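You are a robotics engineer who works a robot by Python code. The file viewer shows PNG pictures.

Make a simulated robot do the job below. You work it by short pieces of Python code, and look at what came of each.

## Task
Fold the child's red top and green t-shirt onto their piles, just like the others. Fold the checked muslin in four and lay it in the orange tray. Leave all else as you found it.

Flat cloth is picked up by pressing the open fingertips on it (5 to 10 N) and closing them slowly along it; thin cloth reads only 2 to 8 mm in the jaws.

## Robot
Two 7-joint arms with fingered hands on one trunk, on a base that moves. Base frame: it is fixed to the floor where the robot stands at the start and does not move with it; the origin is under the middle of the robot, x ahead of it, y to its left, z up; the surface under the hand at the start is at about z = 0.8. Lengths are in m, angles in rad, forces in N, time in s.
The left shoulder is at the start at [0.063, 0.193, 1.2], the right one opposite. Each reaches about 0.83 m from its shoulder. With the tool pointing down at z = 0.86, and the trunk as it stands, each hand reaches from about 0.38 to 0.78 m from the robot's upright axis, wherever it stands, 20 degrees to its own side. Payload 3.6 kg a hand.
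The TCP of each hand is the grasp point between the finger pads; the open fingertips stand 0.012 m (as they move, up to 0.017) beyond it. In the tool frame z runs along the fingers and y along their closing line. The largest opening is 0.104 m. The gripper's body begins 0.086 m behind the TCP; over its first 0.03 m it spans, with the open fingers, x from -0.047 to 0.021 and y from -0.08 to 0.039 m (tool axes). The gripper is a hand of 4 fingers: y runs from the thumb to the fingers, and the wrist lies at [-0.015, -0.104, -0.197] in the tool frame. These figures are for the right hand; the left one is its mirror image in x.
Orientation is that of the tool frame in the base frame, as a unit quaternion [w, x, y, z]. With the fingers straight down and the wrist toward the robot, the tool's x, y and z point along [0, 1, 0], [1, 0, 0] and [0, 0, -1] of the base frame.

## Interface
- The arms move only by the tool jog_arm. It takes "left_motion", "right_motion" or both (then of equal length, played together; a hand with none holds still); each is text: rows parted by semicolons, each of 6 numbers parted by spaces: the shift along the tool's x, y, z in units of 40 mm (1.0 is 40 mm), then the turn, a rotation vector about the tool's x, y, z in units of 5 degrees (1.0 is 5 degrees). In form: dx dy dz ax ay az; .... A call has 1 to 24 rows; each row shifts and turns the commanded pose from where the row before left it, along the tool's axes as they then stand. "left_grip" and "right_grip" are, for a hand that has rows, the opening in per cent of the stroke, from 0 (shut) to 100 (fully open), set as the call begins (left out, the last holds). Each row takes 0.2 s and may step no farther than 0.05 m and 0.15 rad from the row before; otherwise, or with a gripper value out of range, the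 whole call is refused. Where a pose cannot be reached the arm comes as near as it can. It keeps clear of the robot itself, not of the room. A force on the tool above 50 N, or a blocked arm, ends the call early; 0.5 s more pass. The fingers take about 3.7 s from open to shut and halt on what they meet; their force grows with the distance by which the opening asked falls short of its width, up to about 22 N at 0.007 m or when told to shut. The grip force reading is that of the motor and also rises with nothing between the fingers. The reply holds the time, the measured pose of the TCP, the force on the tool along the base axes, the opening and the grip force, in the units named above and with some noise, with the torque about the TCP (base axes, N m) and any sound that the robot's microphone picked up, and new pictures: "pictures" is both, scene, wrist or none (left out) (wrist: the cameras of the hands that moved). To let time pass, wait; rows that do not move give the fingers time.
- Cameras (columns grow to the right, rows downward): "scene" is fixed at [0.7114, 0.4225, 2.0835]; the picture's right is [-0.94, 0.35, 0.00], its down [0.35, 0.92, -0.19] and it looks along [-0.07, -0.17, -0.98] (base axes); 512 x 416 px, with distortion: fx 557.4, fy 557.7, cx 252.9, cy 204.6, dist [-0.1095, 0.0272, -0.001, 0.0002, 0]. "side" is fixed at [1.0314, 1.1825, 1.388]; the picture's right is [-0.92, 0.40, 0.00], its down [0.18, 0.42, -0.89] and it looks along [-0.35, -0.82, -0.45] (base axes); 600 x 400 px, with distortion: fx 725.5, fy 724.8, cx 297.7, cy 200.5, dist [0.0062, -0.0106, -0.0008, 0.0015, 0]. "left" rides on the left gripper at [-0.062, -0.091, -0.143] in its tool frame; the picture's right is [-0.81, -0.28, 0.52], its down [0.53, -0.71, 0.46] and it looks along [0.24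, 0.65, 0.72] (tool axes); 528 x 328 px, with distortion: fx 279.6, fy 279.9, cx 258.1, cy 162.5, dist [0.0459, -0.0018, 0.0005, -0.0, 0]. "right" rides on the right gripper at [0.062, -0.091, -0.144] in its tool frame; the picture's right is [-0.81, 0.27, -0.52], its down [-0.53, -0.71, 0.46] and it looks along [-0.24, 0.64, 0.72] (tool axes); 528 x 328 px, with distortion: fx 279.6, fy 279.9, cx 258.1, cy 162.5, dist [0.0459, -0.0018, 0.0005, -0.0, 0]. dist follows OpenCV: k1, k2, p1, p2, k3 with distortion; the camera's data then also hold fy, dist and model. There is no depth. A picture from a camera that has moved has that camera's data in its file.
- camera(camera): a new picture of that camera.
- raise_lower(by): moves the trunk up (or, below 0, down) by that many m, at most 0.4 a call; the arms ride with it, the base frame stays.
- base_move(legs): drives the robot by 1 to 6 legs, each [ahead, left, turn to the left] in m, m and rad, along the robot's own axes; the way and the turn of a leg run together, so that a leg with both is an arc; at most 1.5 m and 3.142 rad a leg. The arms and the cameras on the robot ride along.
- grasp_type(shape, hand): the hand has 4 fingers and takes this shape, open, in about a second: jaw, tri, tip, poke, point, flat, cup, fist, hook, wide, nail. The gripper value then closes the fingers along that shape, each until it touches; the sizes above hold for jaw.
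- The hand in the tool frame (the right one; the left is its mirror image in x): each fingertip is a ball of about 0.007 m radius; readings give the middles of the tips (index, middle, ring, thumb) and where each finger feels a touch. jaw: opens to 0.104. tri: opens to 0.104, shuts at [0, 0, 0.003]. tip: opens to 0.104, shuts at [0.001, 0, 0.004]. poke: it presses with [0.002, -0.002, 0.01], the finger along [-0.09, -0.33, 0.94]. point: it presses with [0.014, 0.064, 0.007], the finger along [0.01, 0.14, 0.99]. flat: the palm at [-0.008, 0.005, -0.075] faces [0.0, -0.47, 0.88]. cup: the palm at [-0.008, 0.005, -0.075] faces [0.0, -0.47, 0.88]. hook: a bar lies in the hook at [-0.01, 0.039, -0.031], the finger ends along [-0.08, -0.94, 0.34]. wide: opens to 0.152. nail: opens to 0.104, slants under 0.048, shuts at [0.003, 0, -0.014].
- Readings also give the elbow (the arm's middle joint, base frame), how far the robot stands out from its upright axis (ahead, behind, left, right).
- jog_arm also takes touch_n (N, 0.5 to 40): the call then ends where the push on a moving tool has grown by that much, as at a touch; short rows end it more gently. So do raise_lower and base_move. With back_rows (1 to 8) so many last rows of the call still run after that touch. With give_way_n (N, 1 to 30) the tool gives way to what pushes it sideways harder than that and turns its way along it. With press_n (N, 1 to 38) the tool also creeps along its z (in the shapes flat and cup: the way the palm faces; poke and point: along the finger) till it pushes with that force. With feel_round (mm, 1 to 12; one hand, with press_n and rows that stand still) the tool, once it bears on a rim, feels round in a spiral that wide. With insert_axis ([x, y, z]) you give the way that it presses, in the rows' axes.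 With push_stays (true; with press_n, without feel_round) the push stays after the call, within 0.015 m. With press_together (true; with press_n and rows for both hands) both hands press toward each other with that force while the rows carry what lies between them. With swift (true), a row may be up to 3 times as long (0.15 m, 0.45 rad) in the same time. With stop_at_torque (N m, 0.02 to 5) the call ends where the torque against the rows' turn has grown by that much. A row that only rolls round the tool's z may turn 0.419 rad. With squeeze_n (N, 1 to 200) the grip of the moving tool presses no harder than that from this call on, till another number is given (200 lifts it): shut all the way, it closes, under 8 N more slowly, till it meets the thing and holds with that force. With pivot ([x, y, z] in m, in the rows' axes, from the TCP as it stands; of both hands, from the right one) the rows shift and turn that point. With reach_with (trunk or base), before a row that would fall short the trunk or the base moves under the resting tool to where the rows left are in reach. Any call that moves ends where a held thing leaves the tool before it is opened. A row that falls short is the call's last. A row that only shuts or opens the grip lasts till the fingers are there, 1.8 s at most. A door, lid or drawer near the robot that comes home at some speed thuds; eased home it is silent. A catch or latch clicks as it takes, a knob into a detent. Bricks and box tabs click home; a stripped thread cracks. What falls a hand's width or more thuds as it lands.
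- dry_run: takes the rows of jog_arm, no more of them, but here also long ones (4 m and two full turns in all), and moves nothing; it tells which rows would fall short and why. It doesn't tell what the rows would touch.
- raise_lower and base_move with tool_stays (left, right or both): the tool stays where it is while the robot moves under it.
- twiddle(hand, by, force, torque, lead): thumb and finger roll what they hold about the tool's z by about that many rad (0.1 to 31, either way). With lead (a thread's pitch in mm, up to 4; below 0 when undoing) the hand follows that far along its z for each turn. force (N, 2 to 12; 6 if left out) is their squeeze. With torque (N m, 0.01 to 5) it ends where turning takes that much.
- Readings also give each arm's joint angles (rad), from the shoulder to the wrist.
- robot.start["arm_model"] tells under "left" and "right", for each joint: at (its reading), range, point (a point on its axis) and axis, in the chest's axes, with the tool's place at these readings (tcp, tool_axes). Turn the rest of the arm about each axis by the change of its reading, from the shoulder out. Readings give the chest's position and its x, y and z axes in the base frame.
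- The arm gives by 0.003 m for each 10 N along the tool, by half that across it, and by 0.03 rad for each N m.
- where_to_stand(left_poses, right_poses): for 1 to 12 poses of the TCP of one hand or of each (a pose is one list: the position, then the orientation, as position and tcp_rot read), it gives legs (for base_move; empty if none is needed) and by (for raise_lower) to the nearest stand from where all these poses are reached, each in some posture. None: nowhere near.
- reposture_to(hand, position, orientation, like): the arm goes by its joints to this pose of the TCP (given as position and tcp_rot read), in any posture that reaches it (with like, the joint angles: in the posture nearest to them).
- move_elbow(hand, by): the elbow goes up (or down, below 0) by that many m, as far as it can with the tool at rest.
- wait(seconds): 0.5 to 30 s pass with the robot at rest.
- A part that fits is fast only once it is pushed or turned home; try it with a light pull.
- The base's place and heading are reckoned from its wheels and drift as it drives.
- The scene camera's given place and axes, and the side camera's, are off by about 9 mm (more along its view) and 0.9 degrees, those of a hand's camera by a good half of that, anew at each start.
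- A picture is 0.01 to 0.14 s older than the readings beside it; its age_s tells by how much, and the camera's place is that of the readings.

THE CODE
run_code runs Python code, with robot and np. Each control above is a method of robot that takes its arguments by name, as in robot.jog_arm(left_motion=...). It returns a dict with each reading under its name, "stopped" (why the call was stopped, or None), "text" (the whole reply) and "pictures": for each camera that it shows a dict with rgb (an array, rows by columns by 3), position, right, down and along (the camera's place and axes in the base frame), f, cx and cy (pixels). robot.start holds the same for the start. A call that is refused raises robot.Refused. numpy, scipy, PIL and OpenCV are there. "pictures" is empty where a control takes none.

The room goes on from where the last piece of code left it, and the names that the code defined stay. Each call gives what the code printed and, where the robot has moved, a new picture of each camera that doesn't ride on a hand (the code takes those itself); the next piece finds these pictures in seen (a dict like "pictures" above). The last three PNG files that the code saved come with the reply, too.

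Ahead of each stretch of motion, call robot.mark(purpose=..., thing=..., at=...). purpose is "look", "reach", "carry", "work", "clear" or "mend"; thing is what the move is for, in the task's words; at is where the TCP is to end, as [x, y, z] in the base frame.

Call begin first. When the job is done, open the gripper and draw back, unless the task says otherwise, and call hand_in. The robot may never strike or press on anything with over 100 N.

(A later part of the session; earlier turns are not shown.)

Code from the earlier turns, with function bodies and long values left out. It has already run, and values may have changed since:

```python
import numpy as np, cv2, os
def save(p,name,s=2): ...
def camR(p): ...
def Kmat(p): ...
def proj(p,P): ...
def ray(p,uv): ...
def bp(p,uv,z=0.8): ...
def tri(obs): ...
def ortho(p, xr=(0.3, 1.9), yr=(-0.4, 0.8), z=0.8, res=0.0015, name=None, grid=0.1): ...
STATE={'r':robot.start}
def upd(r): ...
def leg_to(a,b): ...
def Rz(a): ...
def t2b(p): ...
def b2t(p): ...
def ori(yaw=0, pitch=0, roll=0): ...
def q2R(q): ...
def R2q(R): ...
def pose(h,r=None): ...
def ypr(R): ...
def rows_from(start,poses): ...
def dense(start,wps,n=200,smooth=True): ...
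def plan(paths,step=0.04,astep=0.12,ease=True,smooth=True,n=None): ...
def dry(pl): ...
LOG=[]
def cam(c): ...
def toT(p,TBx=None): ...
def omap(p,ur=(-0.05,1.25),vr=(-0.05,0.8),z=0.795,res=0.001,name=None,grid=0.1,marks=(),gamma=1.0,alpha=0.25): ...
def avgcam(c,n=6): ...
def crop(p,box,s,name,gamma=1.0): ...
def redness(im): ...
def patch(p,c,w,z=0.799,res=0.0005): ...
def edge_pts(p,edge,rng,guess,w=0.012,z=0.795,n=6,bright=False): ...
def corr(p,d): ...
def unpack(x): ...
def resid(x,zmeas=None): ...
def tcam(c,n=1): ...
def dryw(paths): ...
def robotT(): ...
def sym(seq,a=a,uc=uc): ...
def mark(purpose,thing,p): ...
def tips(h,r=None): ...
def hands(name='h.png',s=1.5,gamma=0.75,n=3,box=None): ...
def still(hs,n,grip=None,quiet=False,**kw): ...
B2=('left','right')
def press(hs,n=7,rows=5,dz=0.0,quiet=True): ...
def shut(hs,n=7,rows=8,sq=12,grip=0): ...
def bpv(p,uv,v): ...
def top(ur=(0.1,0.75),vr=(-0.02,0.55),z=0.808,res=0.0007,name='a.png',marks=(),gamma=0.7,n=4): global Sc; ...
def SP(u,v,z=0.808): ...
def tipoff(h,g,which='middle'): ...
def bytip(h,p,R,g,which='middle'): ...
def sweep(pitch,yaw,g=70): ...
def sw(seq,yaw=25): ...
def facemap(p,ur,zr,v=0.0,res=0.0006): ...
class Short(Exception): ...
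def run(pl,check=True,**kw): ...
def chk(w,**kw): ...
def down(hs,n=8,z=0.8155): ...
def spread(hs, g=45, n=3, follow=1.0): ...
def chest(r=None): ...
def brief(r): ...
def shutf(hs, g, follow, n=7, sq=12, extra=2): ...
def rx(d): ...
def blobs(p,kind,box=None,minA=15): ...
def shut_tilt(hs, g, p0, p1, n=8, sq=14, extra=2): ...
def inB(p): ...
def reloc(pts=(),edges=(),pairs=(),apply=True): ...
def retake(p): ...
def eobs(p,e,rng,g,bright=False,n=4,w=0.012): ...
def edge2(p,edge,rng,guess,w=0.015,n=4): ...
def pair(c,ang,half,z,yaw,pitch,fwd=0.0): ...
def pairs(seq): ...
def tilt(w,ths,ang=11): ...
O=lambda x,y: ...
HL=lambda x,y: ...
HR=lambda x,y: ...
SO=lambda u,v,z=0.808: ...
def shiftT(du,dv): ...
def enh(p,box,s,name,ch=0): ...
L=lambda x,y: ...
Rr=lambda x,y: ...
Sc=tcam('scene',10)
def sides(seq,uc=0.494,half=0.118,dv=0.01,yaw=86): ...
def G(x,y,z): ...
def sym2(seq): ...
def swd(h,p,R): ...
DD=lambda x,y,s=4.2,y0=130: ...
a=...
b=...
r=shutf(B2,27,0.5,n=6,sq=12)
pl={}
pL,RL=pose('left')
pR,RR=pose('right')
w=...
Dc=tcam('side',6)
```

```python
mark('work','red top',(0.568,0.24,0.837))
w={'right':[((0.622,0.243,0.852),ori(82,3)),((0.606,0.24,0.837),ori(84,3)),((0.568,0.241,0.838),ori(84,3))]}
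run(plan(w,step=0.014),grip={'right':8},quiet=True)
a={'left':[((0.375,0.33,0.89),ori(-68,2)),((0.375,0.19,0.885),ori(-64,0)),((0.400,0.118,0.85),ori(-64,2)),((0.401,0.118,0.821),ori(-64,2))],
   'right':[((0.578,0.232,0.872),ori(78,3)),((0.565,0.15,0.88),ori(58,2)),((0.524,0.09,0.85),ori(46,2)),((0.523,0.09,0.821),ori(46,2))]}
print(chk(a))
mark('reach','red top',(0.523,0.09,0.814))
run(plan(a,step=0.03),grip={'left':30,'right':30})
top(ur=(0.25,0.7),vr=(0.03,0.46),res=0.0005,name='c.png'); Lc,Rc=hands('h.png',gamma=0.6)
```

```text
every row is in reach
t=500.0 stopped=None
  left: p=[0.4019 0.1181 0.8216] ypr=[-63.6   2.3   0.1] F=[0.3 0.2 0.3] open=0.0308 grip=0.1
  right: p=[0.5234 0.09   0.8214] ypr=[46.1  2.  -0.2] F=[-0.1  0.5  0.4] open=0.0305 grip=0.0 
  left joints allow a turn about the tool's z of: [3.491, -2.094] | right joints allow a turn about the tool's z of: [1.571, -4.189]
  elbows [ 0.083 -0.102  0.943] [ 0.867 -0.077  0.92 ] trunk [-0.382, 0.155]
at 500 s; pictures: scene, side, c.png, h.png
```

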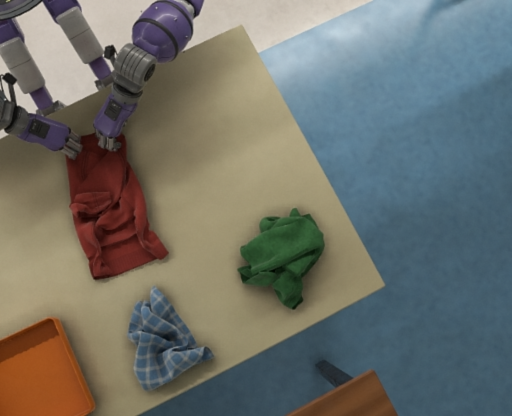

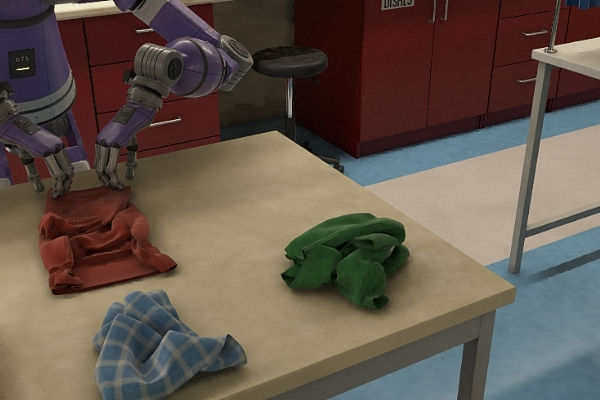

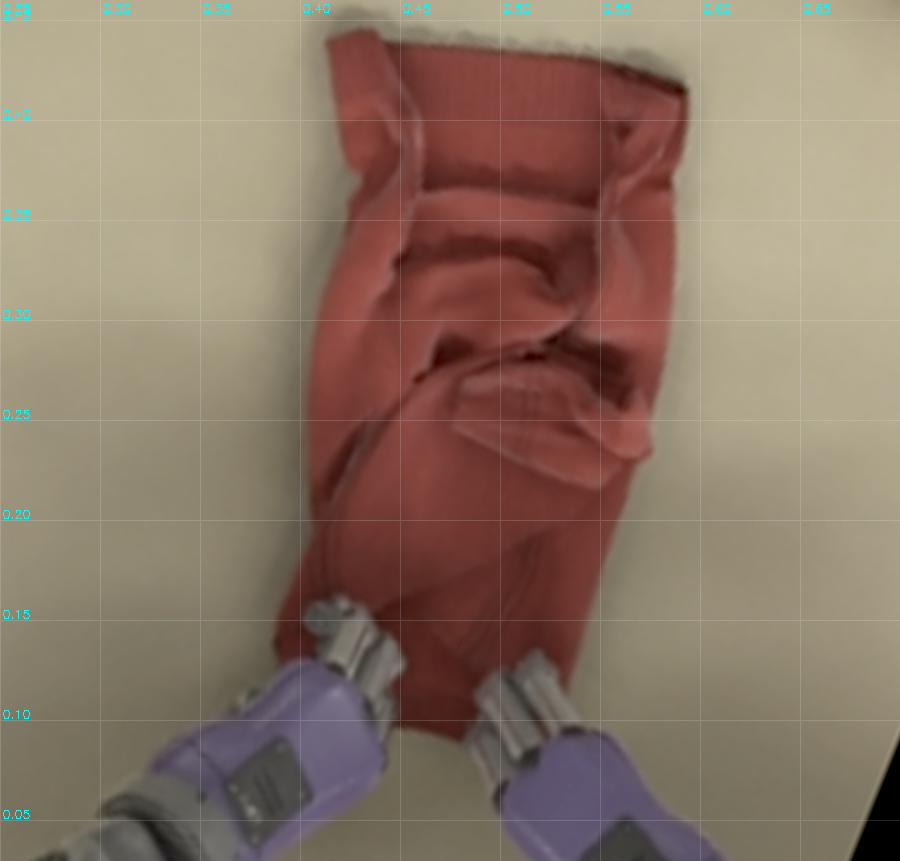

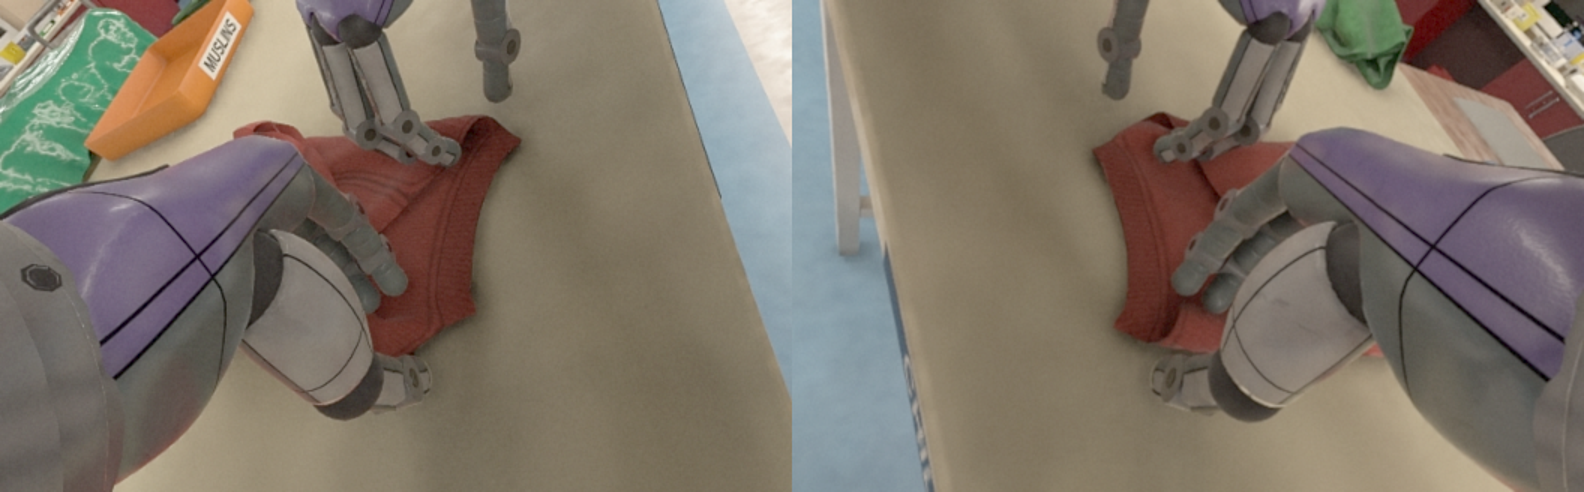

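```python
down(B2,7,0.8155); r=shutf(B2,30,0.6,n=7,sq=12)
assert min(r['left_grip_force'],r['right_grip_force'])>8
pL,pR=pose('left')[0],pose('right')[0]; hf=np.linalg.norm(pL-pR)/2; print(hf,(pL+pR)/2)
h1=tilt(pairs([((0.466,0.118),-13,hf,0.86,55,2),((0.475,0.165),-11.5,hf+0.001,0.922,54,1),((0.488,0.255),-9,hf+0.001,0.955,52,0)]),[-5,-14,-20],ang=-9)
mark('work','red top',(0.563,0.395,0.85))
run(plan(h1,step=0.02))
r=upd(robot.base_move(legs=[[0.06,0,0]],tool_stays='both')); brief(r); print(robotT())
for th in (24,18,12,6):
    h2=tilt(pairs([((0.499,0.335),-7.5,hf+0.001,0.932,50,0),((0.505,0.386),-6.7,hf+0.001,0.888,50,0),((0.507,0.400),-6.7,hf+0.001,0.853,50,0)]),[-(20+th)/2,-th,-th],ang=-7)
    t=chk(h2,step=0.018); print(th,t[:100],swd('left',*h2['left'][-1]))
    if 'short' not in t: break
top(ur=(0.25,0.7),vr=(0.03,0.46),res=0.0005,name='c.png'); Dc=tcam('side',3); crop(Dc,(0,100,220,300),4.5,'b.png',0.6); Lc,Rc=hands('h.png',gamma=0.6)
```

```text
press left p [0.4026 0.118  0.8119] F [-0.4 -0.5  7.7] centre of load (tool) [ 0.004 -0.025  0.001] None
press right p [0.5226 0.0904 0.8134] F [0.6 1.  7.2] centre of load (tool) [-0.006  0.009  0.001] None
shut left p [0.4129 0.1224 0.8126] open 0.0 grip 11.4 F [2.5, -0.4, 8.5] tips [[-0.0083, 0.0035, 0.005], [0.0117, 0.0041, 0.0048], [0.0275, 0.0002, 0.0011], [-0.0006, -0.0102, 0.0042]] None 
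shut right p [0.5152 0.0972 0.8144] open 0.0 grip 12.2 F [-1.6, 1.9, 7.6] tips [[0.0059, 0.0009, 0.0038], [-0.0111, 0.0061, 0.0038], [-0.0278, 0.0004, 0.0003], [-0.0009, -0.0053, 0.0032]] None 
0.052723713829737014 [0.464  0.1098 0.8135]
t=506.8 stopped=None
  left: p=[0.4334 0.2638 0.9505] ypr=[-62.7 -12.2 -16. ] F=[0.4 0.1 0.1] open=0.0 grip=11.6
  right: p=[0.5416 0.2475 0.9504] ypr=[ 44.8 -12.7  16.5] F=[0.2 0.4 0. ] open=0.0 grip=12.3 
  left joints allow a turn about the tool's z of: [0.873, -2.793] | right joints allow a turn about the tool's z of: [2.793, -1.571]
  elbows [0.201 0.074 1.037] [0.795 0.067 1.   ] trunk [-0.382, 0.155]
t=508.8 stopped=None
  left: p=[0.4341 0.2631 0.95  ] ypr=[-62.7 -12.6 -16.3] F=[0.3 0.1 0.2] open=0.0 grip=12.3
  right: p=[0.5427 0.2468 0.9504] ypr=[ 44.6 -12.5  16.3] F=[0.2 0.7 0. ] open=0.0 grip=11.2
  elbows [0.174 0.113 1.013] [0.815 0.103 0.982] trunk [-0.381, 0.155]
(array([ 0.4899, -0.2084]), np.float64(2.3556542339706112))
24 every row is in reach 0.601
at 510 s; pictures: scene, side, c.png, b.png, h.png
```

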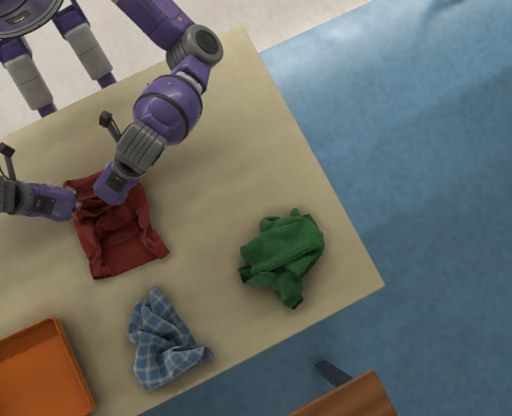

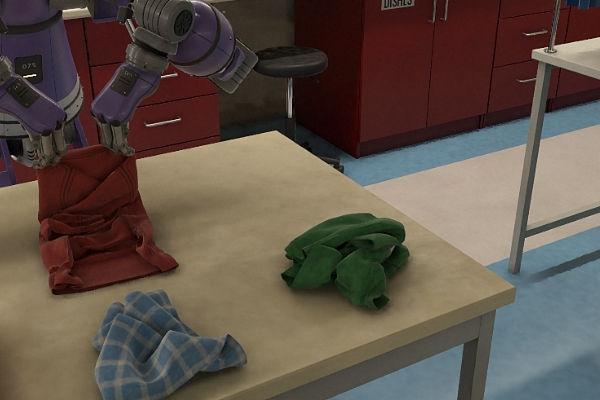

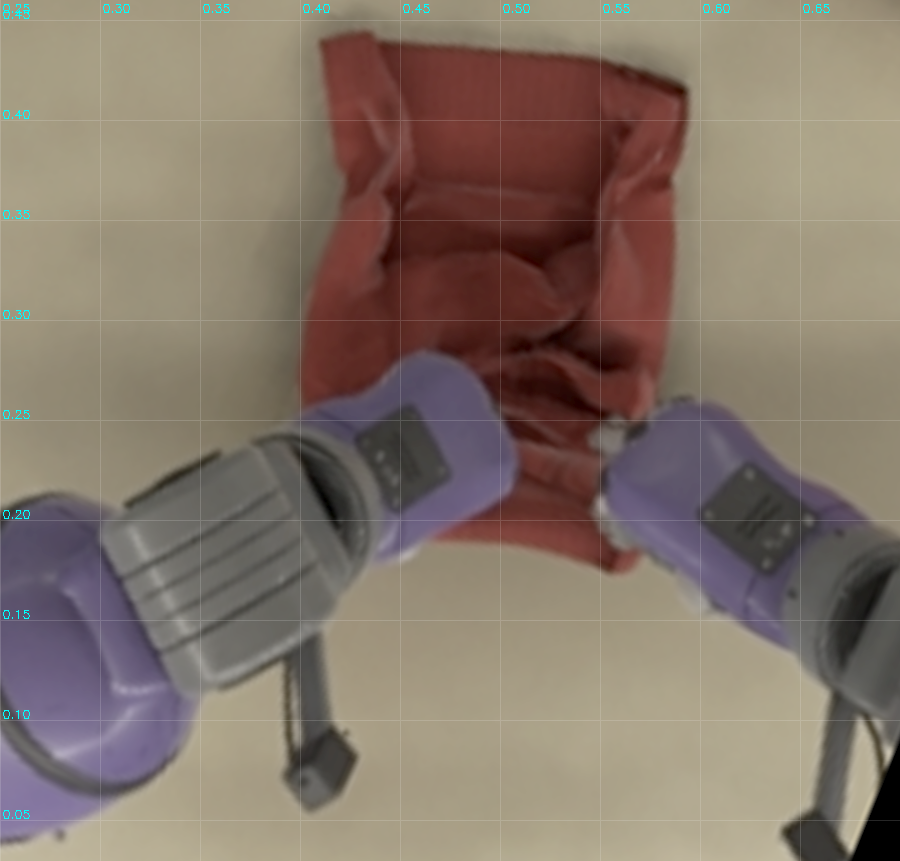

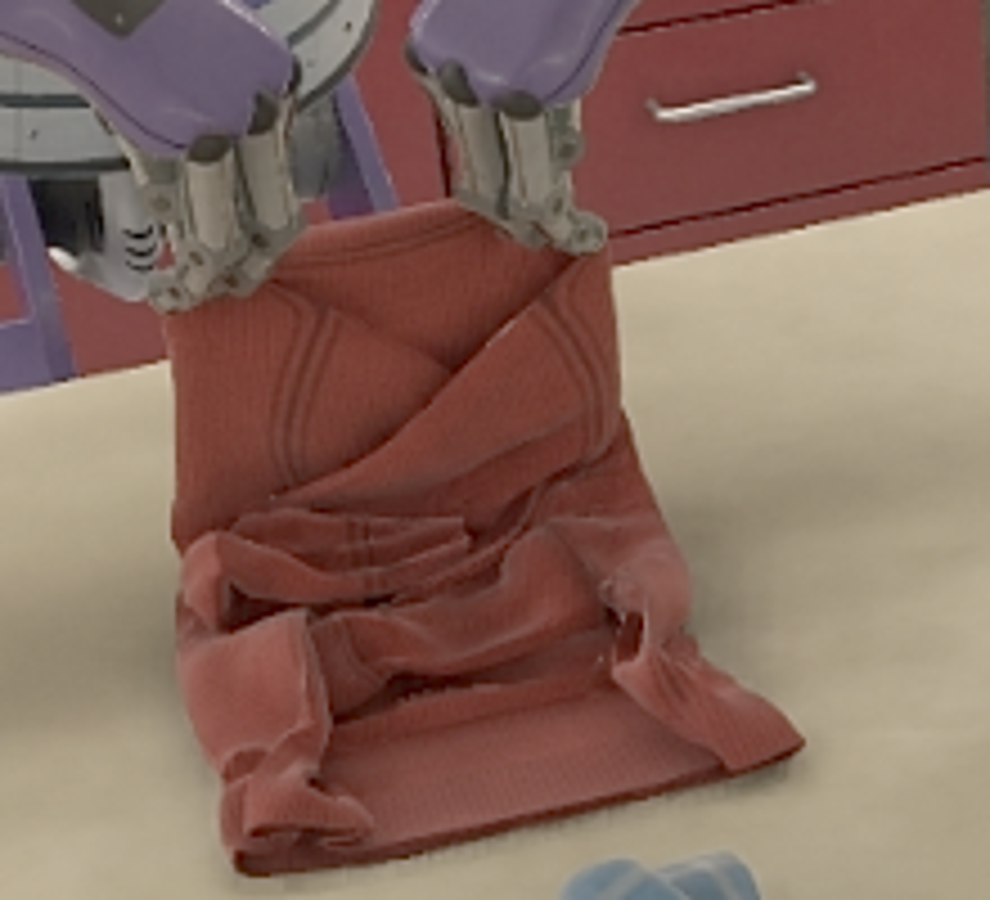

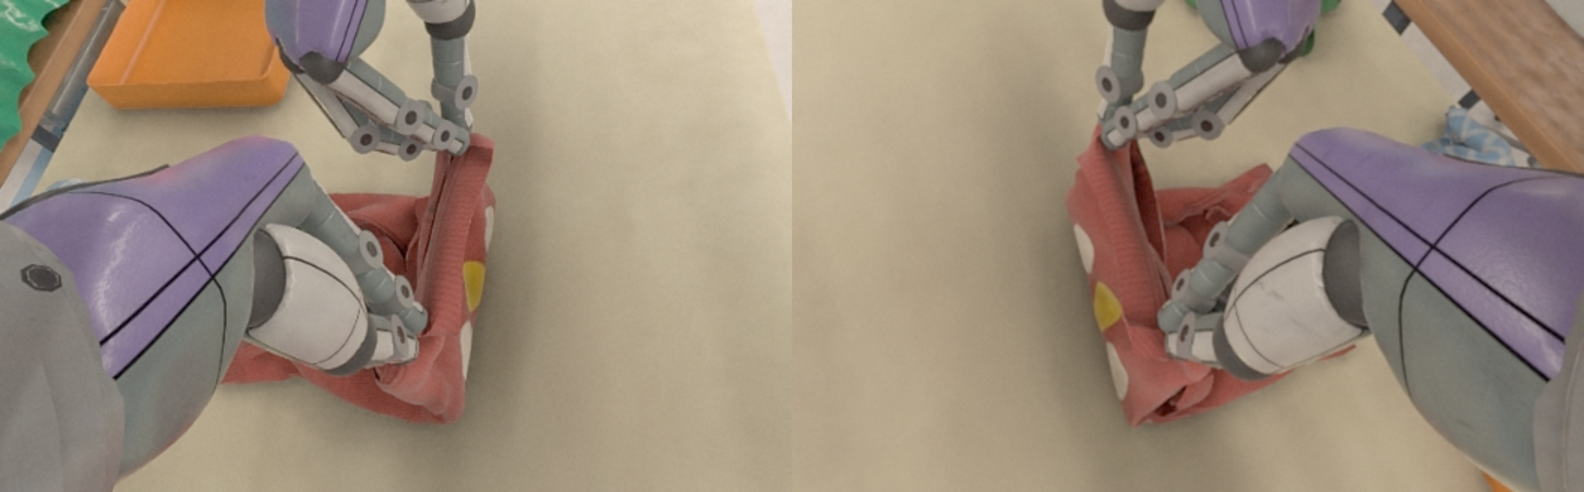

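```python
th=24
h2=tilt(pairs([((0.497,0.335),-7.5,hf+0.001,0.932,50,0),((0.503,0.386),-6.7,hf+0.001,0.888,50,0),((0.505,0.400),-6.7,hf+0.001,0.85,50,0)]),[-(20+th)/2,-th,-th],ang=-7)
run(plan(h2,step=0.018))
top(ur=(0.3,0.7),vr=(0.18,0.48),z=0.83,res=0.0005,name='c.png'); Dc=tcam('side',3); crop(Dc,(0,150,220,310),4.5,'b.png',0.6); Lc,Rc=hands('h.png',gamma=0.6)
```

```text
t=515.1 stopped=None
  left: p=[0.4519 0.4061 0.8502] ypr=[-59.5 -15.1 -19.1] F=[0.3 0.  0.6] open=0.0 grip=12.2
  right: p=[0.5577 0.3939 0.8497] ypr=[ 45.7 -14.9  19. ] F=[-0.   0.7  0.5] open=0.0 grip=12.2 
  left joints allow a turn about the tool's z of: [0.0, -1.745] | right joints allow a turn about the tool's z of: [1.92, -0.524]
  elbows [0.317 0.163 1.085] [0.755 0.145 1.009] trunk [-0.381, 0.155]
at 516 s; pictures: scene, side, c.png, b.png, h.png
```

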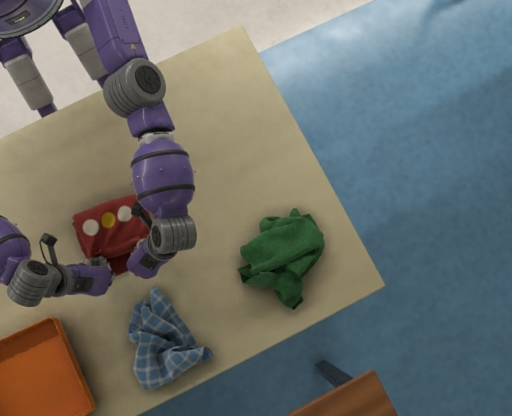

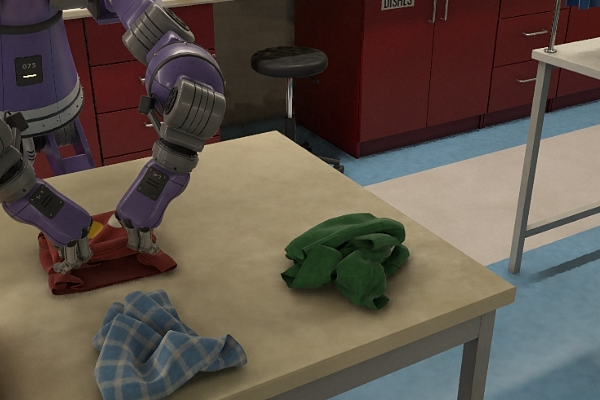

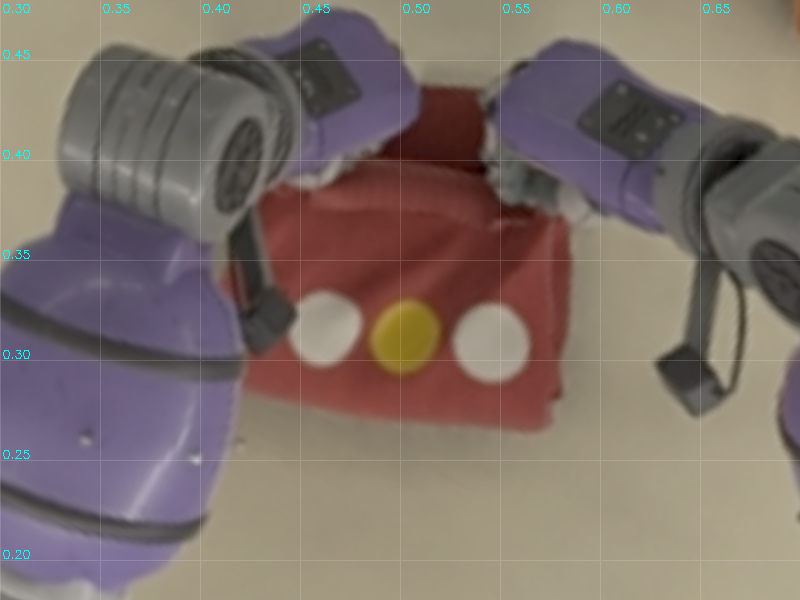

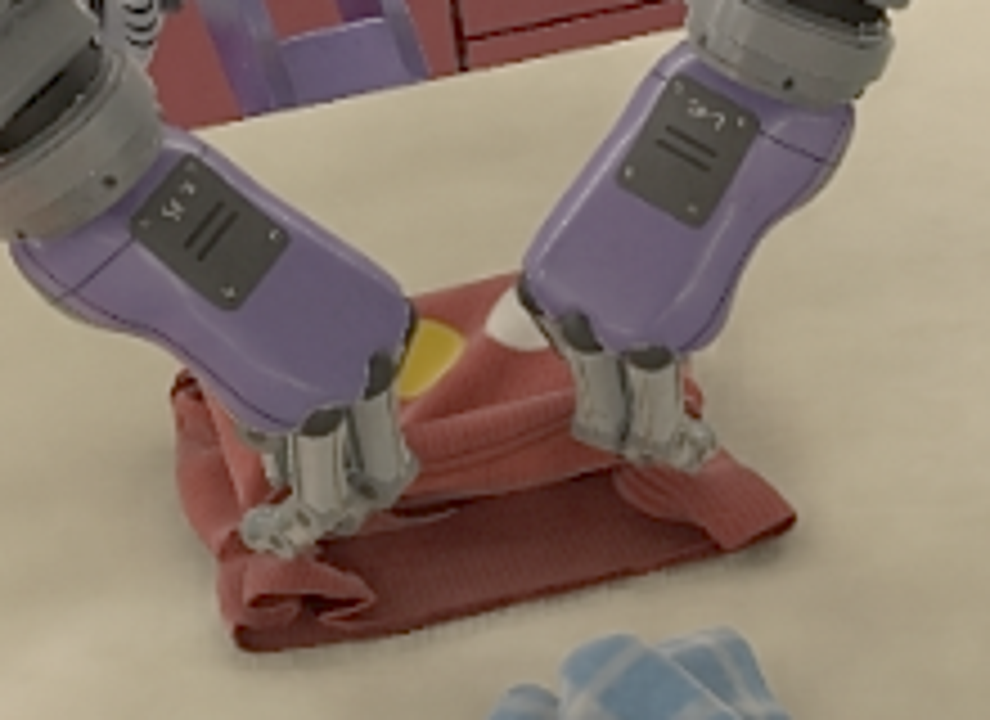

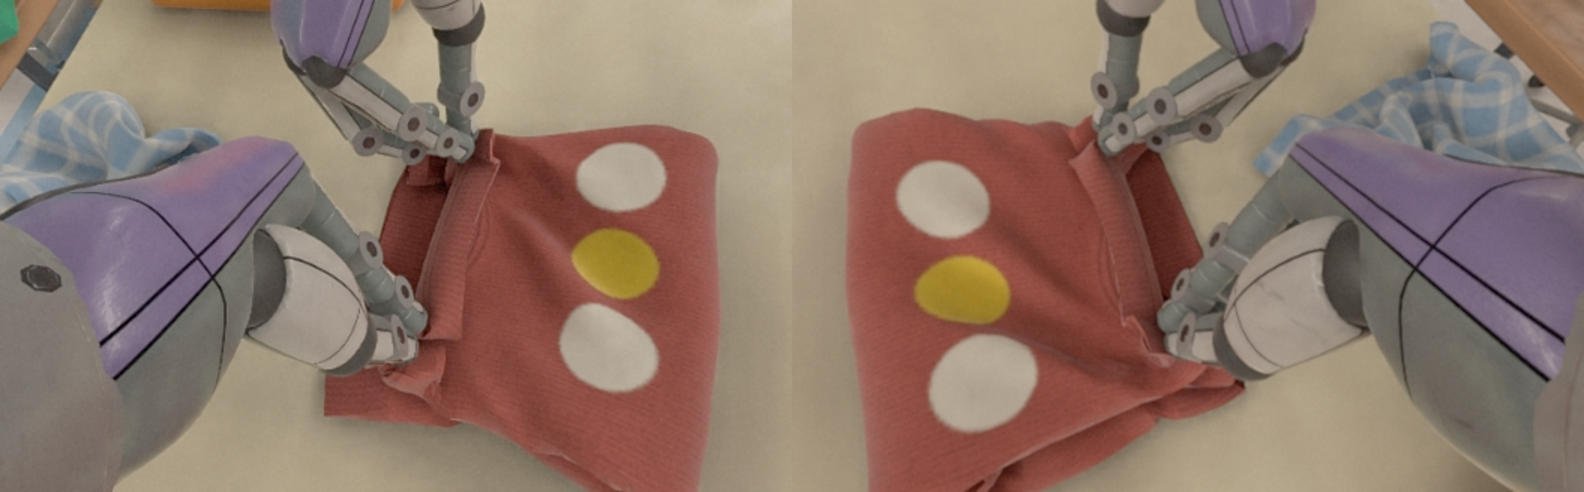

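```python
mark('clear','red top',(0.645,0.385,0.90))
pl={}
for h in B2:
    p,R=pose(h); pl[h]=[(p+np.array([0,0.002,-0.008])*i/5,R) for i in range(1,6)]
run(pl,grip={'left':22,'right':22},quiet=True)
pL,RL=pose('left'); pR,RR=pose('right')
w={'left':[(pL+[-0.008,0.006,0.035],rx(-14)*ori(-58)),((0.365,0.42,0.895),ori(-84,10))],'right':[(pR+[0.008,0.006,0.035],rx(-14)*ori(46)),((0.645,0.385,0.895),ori(76,10))]}
print(chk(w)); run(plan(w,step=0.025),grip={'left':44,'right':44})
top(ur=(0.35,0.66),vr=(0.22,0.48),z=0.83,res=0.0004,name='c.png'); Dc=tcam('side',4); crop(Dc,(10,180,200,310),5.5,'b.png',0.6); Lc,Rc=hands('h.png',gamma=0.6)
```

```text
every row is in reach
t=519.6 stopped=None
  left: p=[0.365  0.4224 0.8951] ypr=[-83.8  10.    0.1] F=[-0.3  0.2  0.2] open=0.0451 grip=0.1
  right: p=[0.6448 0.3849 0.896 ] ypr=[76.1 10.2 -0. ] F=[0.2 0.5 0. ] open=0.0448 grip=0.2 
  left joints allow a turn about the tool's z of: [0.175, -3.316] | right joints allow a turn about the tool's z of: [4.189, -1.222]
  elbows [0.203 0.136 1.037] [0.841 0.095 0.993] trunk [-0.381, 0.155]
at 520 s; pictures: scene, side, c.png, b.png, h.png
```

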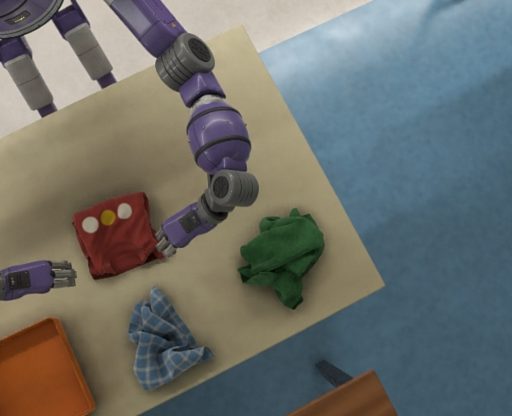

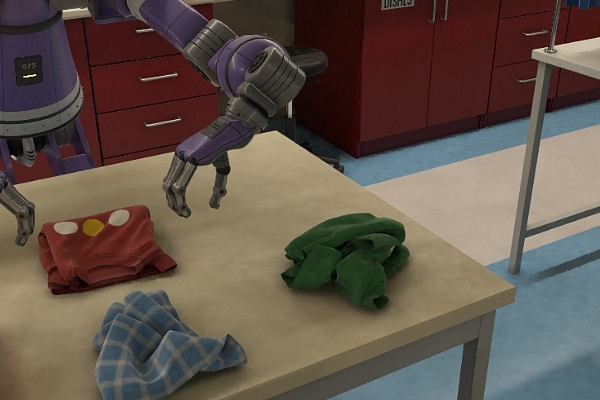

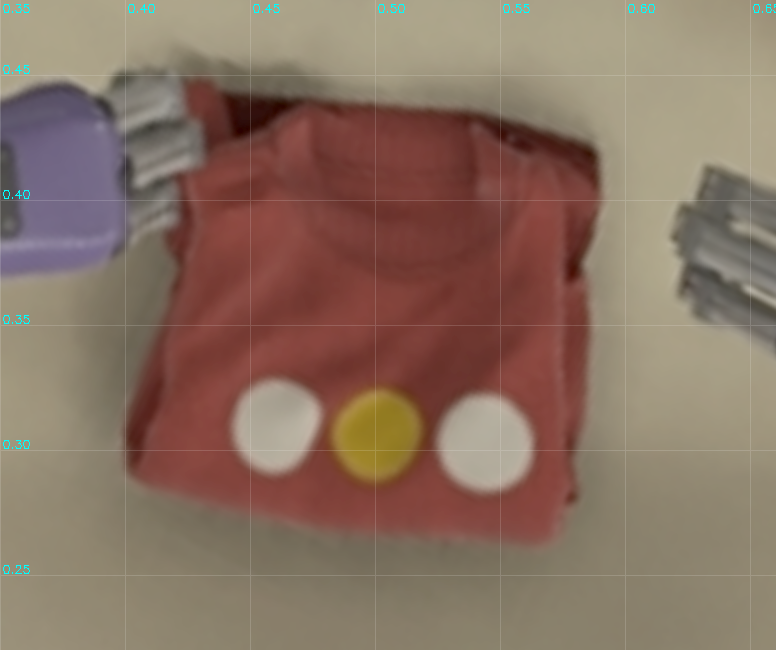

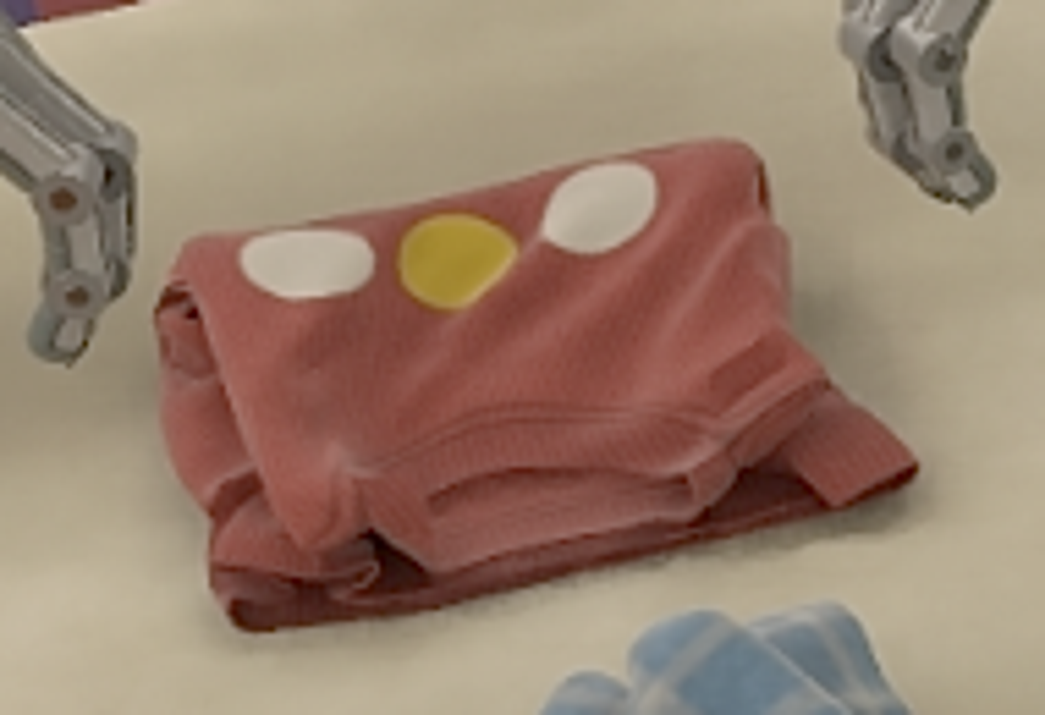

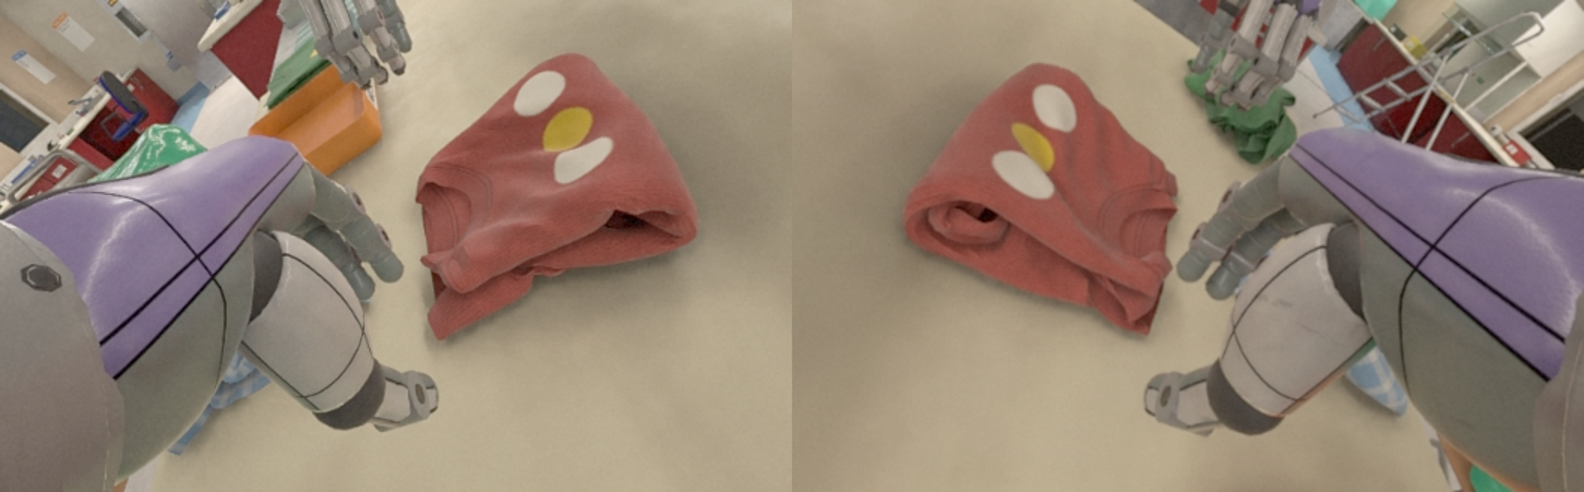

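```python
print('yellow',tri([(Lc,blobs(Lc,'yellow')[-1][0]),(Rc,max([b for b in blobs(Rc,'yellow') if b[0][0]<250],key=lambda b:b[1])[0])]),'scene',bp(Sc,proj(Sc,[0.5005,0.306,0.83])[0],0.85))
g=40
tl=bytip('left',(0.454,0.410,0.826),ori(-84,10),g); tr_=bytip('right',(0.549,0.396,0.826),ori(78,10),g)
for h,t_ in (('left',tl),('right',tr_)): print(t_[0],t_[0]+t_[1].apply(tipoff(h,g,'thumb')),swd(h,t_[0]-[0,0,0.006],t_[1]))
a={'left':[(tl[0]+[-0.004,0,0.04],tl[1]),(tl[0]+[0,0,0.002],tl[1])],'right':[(tr_[0]+[0.004,0,0.04],tr_[1]),(tr_[0]+[0,0,0.002],tr_[1])]}
print(chk(a))
mark('reach','red top',tr_[0])
run(plan(a,step=0.022),grip={'left':g,'right':g})
Lc,Rc=hands('h.png',gamma=0.6); Dc=tcam('side',4); crop(Dc,(10,180,200,310),5.5,'b.png',0.6)
```

```text
yellow (array([0.5015, 0.3076, 0.8357]), [np.float64(0.0005544582058889515), np.float64(0.0005544582058888979)]) scene [0.4974 0.3113 0.85  ]
[0.4267 0.3961 0.825 ] [0.3995 0.3932 0.8172] 0.561
[0.5747 0.3793 0.825 ] [0.6014 0.3736 0.8172] 0.515
every row is in reach
t=521.3 stopped=None
  left: p=[0.4271 0.3952 0.827 ] ypr=[-84.2   9.7  -0.1] F=[-0.1  0.1  0.5] open=0.0421 grip=0.0
  right: p=[0.5743 0.3787 0.8258] ypr=[77.8  9.8  0.2] F=[0.1 0.7 0.1] open=0.0421 grip=0.1 
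  left joints allow a turn about the tool's z of: [0.349, -3.316] | right joints allow a turn about the tool's z of: [3.142, -1.047]
  elbows [0.218 0.116 0.989] [0.803 0.094 0.96 ] trunk [-0.381, 0.155]
at 522 s; pictures: scene, side, h.png, b.png
```

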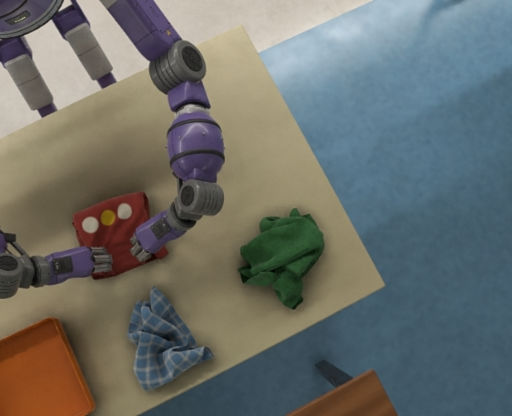

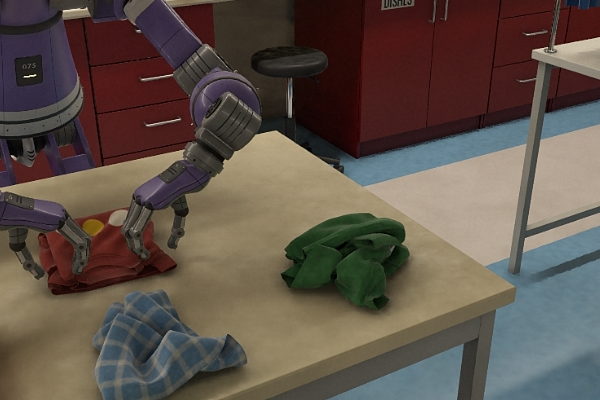

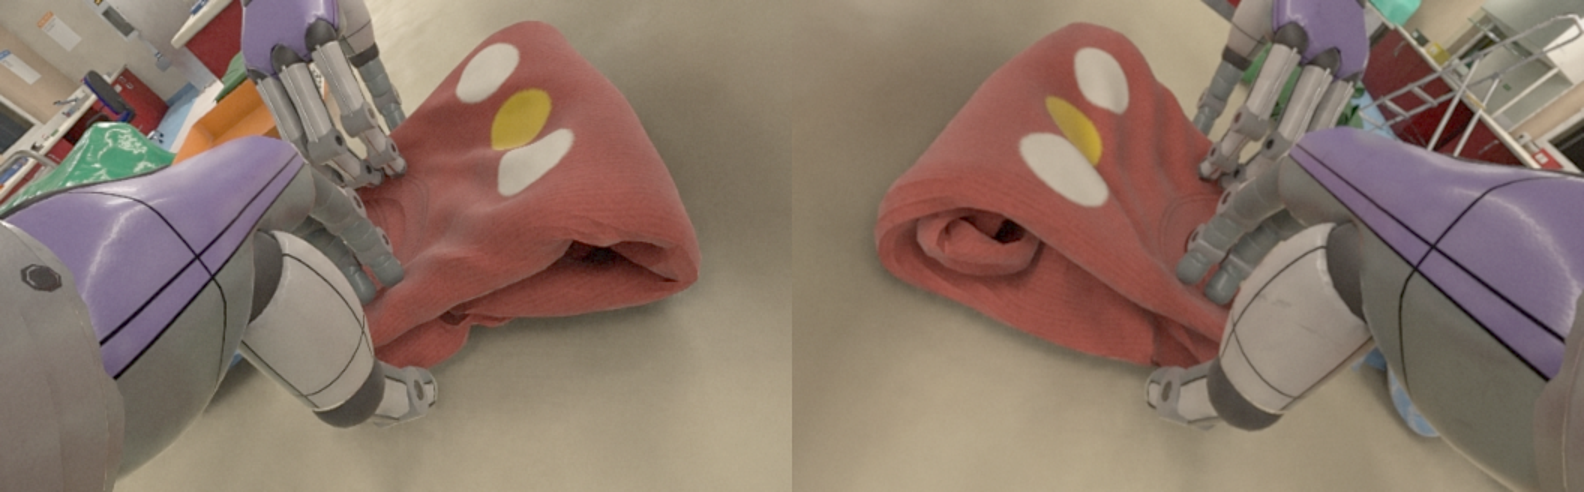

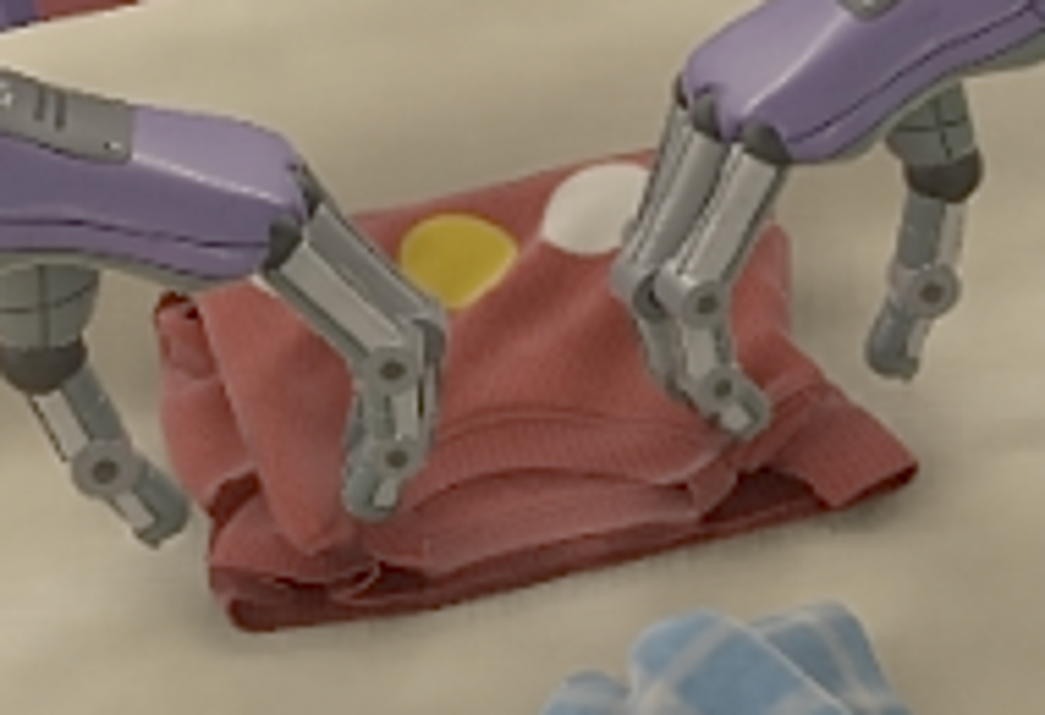

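```python
down(B2,8,0.818); print(tips('left'),tips('right'))
r=shut_tilt(B2,40,10,18,n=8,sq=14)
Dc=tcam('side',4); crop(Dc,(10,180,200,310),5.5,'a.png',0.6)
assert min(r['left_grip_force'],r['right_grip_force'])>8
pL,pR=pose('left')[0],pose('right')[0]; hf=np.linalg.norm(pL-pR)/2; c=(pL+pR)/2; an=np.degrees(np.arctan2(*(pR-pL)[[1,0]])); print(hf,c,an)
w=tilt(pairs([((c[0]-0.001,c[1]-0.01),an,hf+0.001,0.86,81,18),((c[0]-0.004,c[1]-0.045),an,hf+0.002,0.905,81,17)]),[-5,-12],ang=an)
mark('carry','red top',(1.09,0.2,0.875))
run(plan(w,step=0.018))
Dc=tcam('side',4); crop(Dc,(0,130,200,310),5,'b.png',0.6); Lc,Rc=hands('h.png',gamma=0.6)
```

```text
press left p [0.429  0.3954 0.8163] F [-1.5 -1.1  7.5] centre of load (tool) [-0.002 -0.026  0.002] None
press right p [0.5734 0.3792 0.8176] F [1.2 0.5 8.7] centre of load (tool) [ 0.014 -0.035 -0.002] None
[[0.4584 0.3921 0.8169]
 [0.4557 0.4086 0.8174]
 [0.4543 0.4257 0.8207]
 [0.4012 0.392  0.8085]] [[0.5445 0.3791 0.8181]
 [0.5485 0.3957 0.818 ]
 [0.5524 0.4126 0.8216]
 [0.6005 0.3732 0.8108]]
left end [0.4491 0.3974 0.8165] [-84.3  17.4   0.1]
right end [0.5537 0.3835 0.8179] [77.8 17.5  0.1]
shut left p [0.449  0.3979 0.8172] [-84.3  17.5  -0.1] open 0.0 grip 14.0 F [-1.1, -0.9, 8.2] tips [[0.4554, 0.3918, 0.8135], [0.452, 0.4105, 0.8122], [0.4459, 0.4262, 0.8165], [0.4358, 0.3966, 0.8082]] None 
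shut right p [0.5538 0.3839 0.8179] [77.7 17.5  0.1] open 0.0 grip 13.9 F [0.4, 0.7, 4.7] tips [[0.5451, 0.3785, 0.8148], [0.551, 0.3971, 0.8153], [0.5588, 0.411, 0.8167], [0.5658, 0.381, 0.8111]] None 
0.052888703897902435 [0.5014 0.3909 0.8175] -7.611707605221678
t=529.8 stopped=None
  left: p=[0.4434 0.3525 0.9007] ypr=[-85.2  14.9 -12.3] F=[-0.2  0.   0.1] open=0.0 grip=14.5
  right: p=[0.5522 0.3381 0.9018] ypr=[70.  15.  12.2] F=[-0.1  0.9 -0.3] open=0.0 grip=13.9 
  left joints allow a turn about the tool's z of: [0.524, -3.491] | right joints allow a turn about the tool's z of: [3.665, -1.571]
  elbows [0.215 0.122 1.   ] [0.816 0.088 0.962] trunk [-0.381, 0.155]
at 530 s; pictures: scene, side, a.png, b.png, h.png
```

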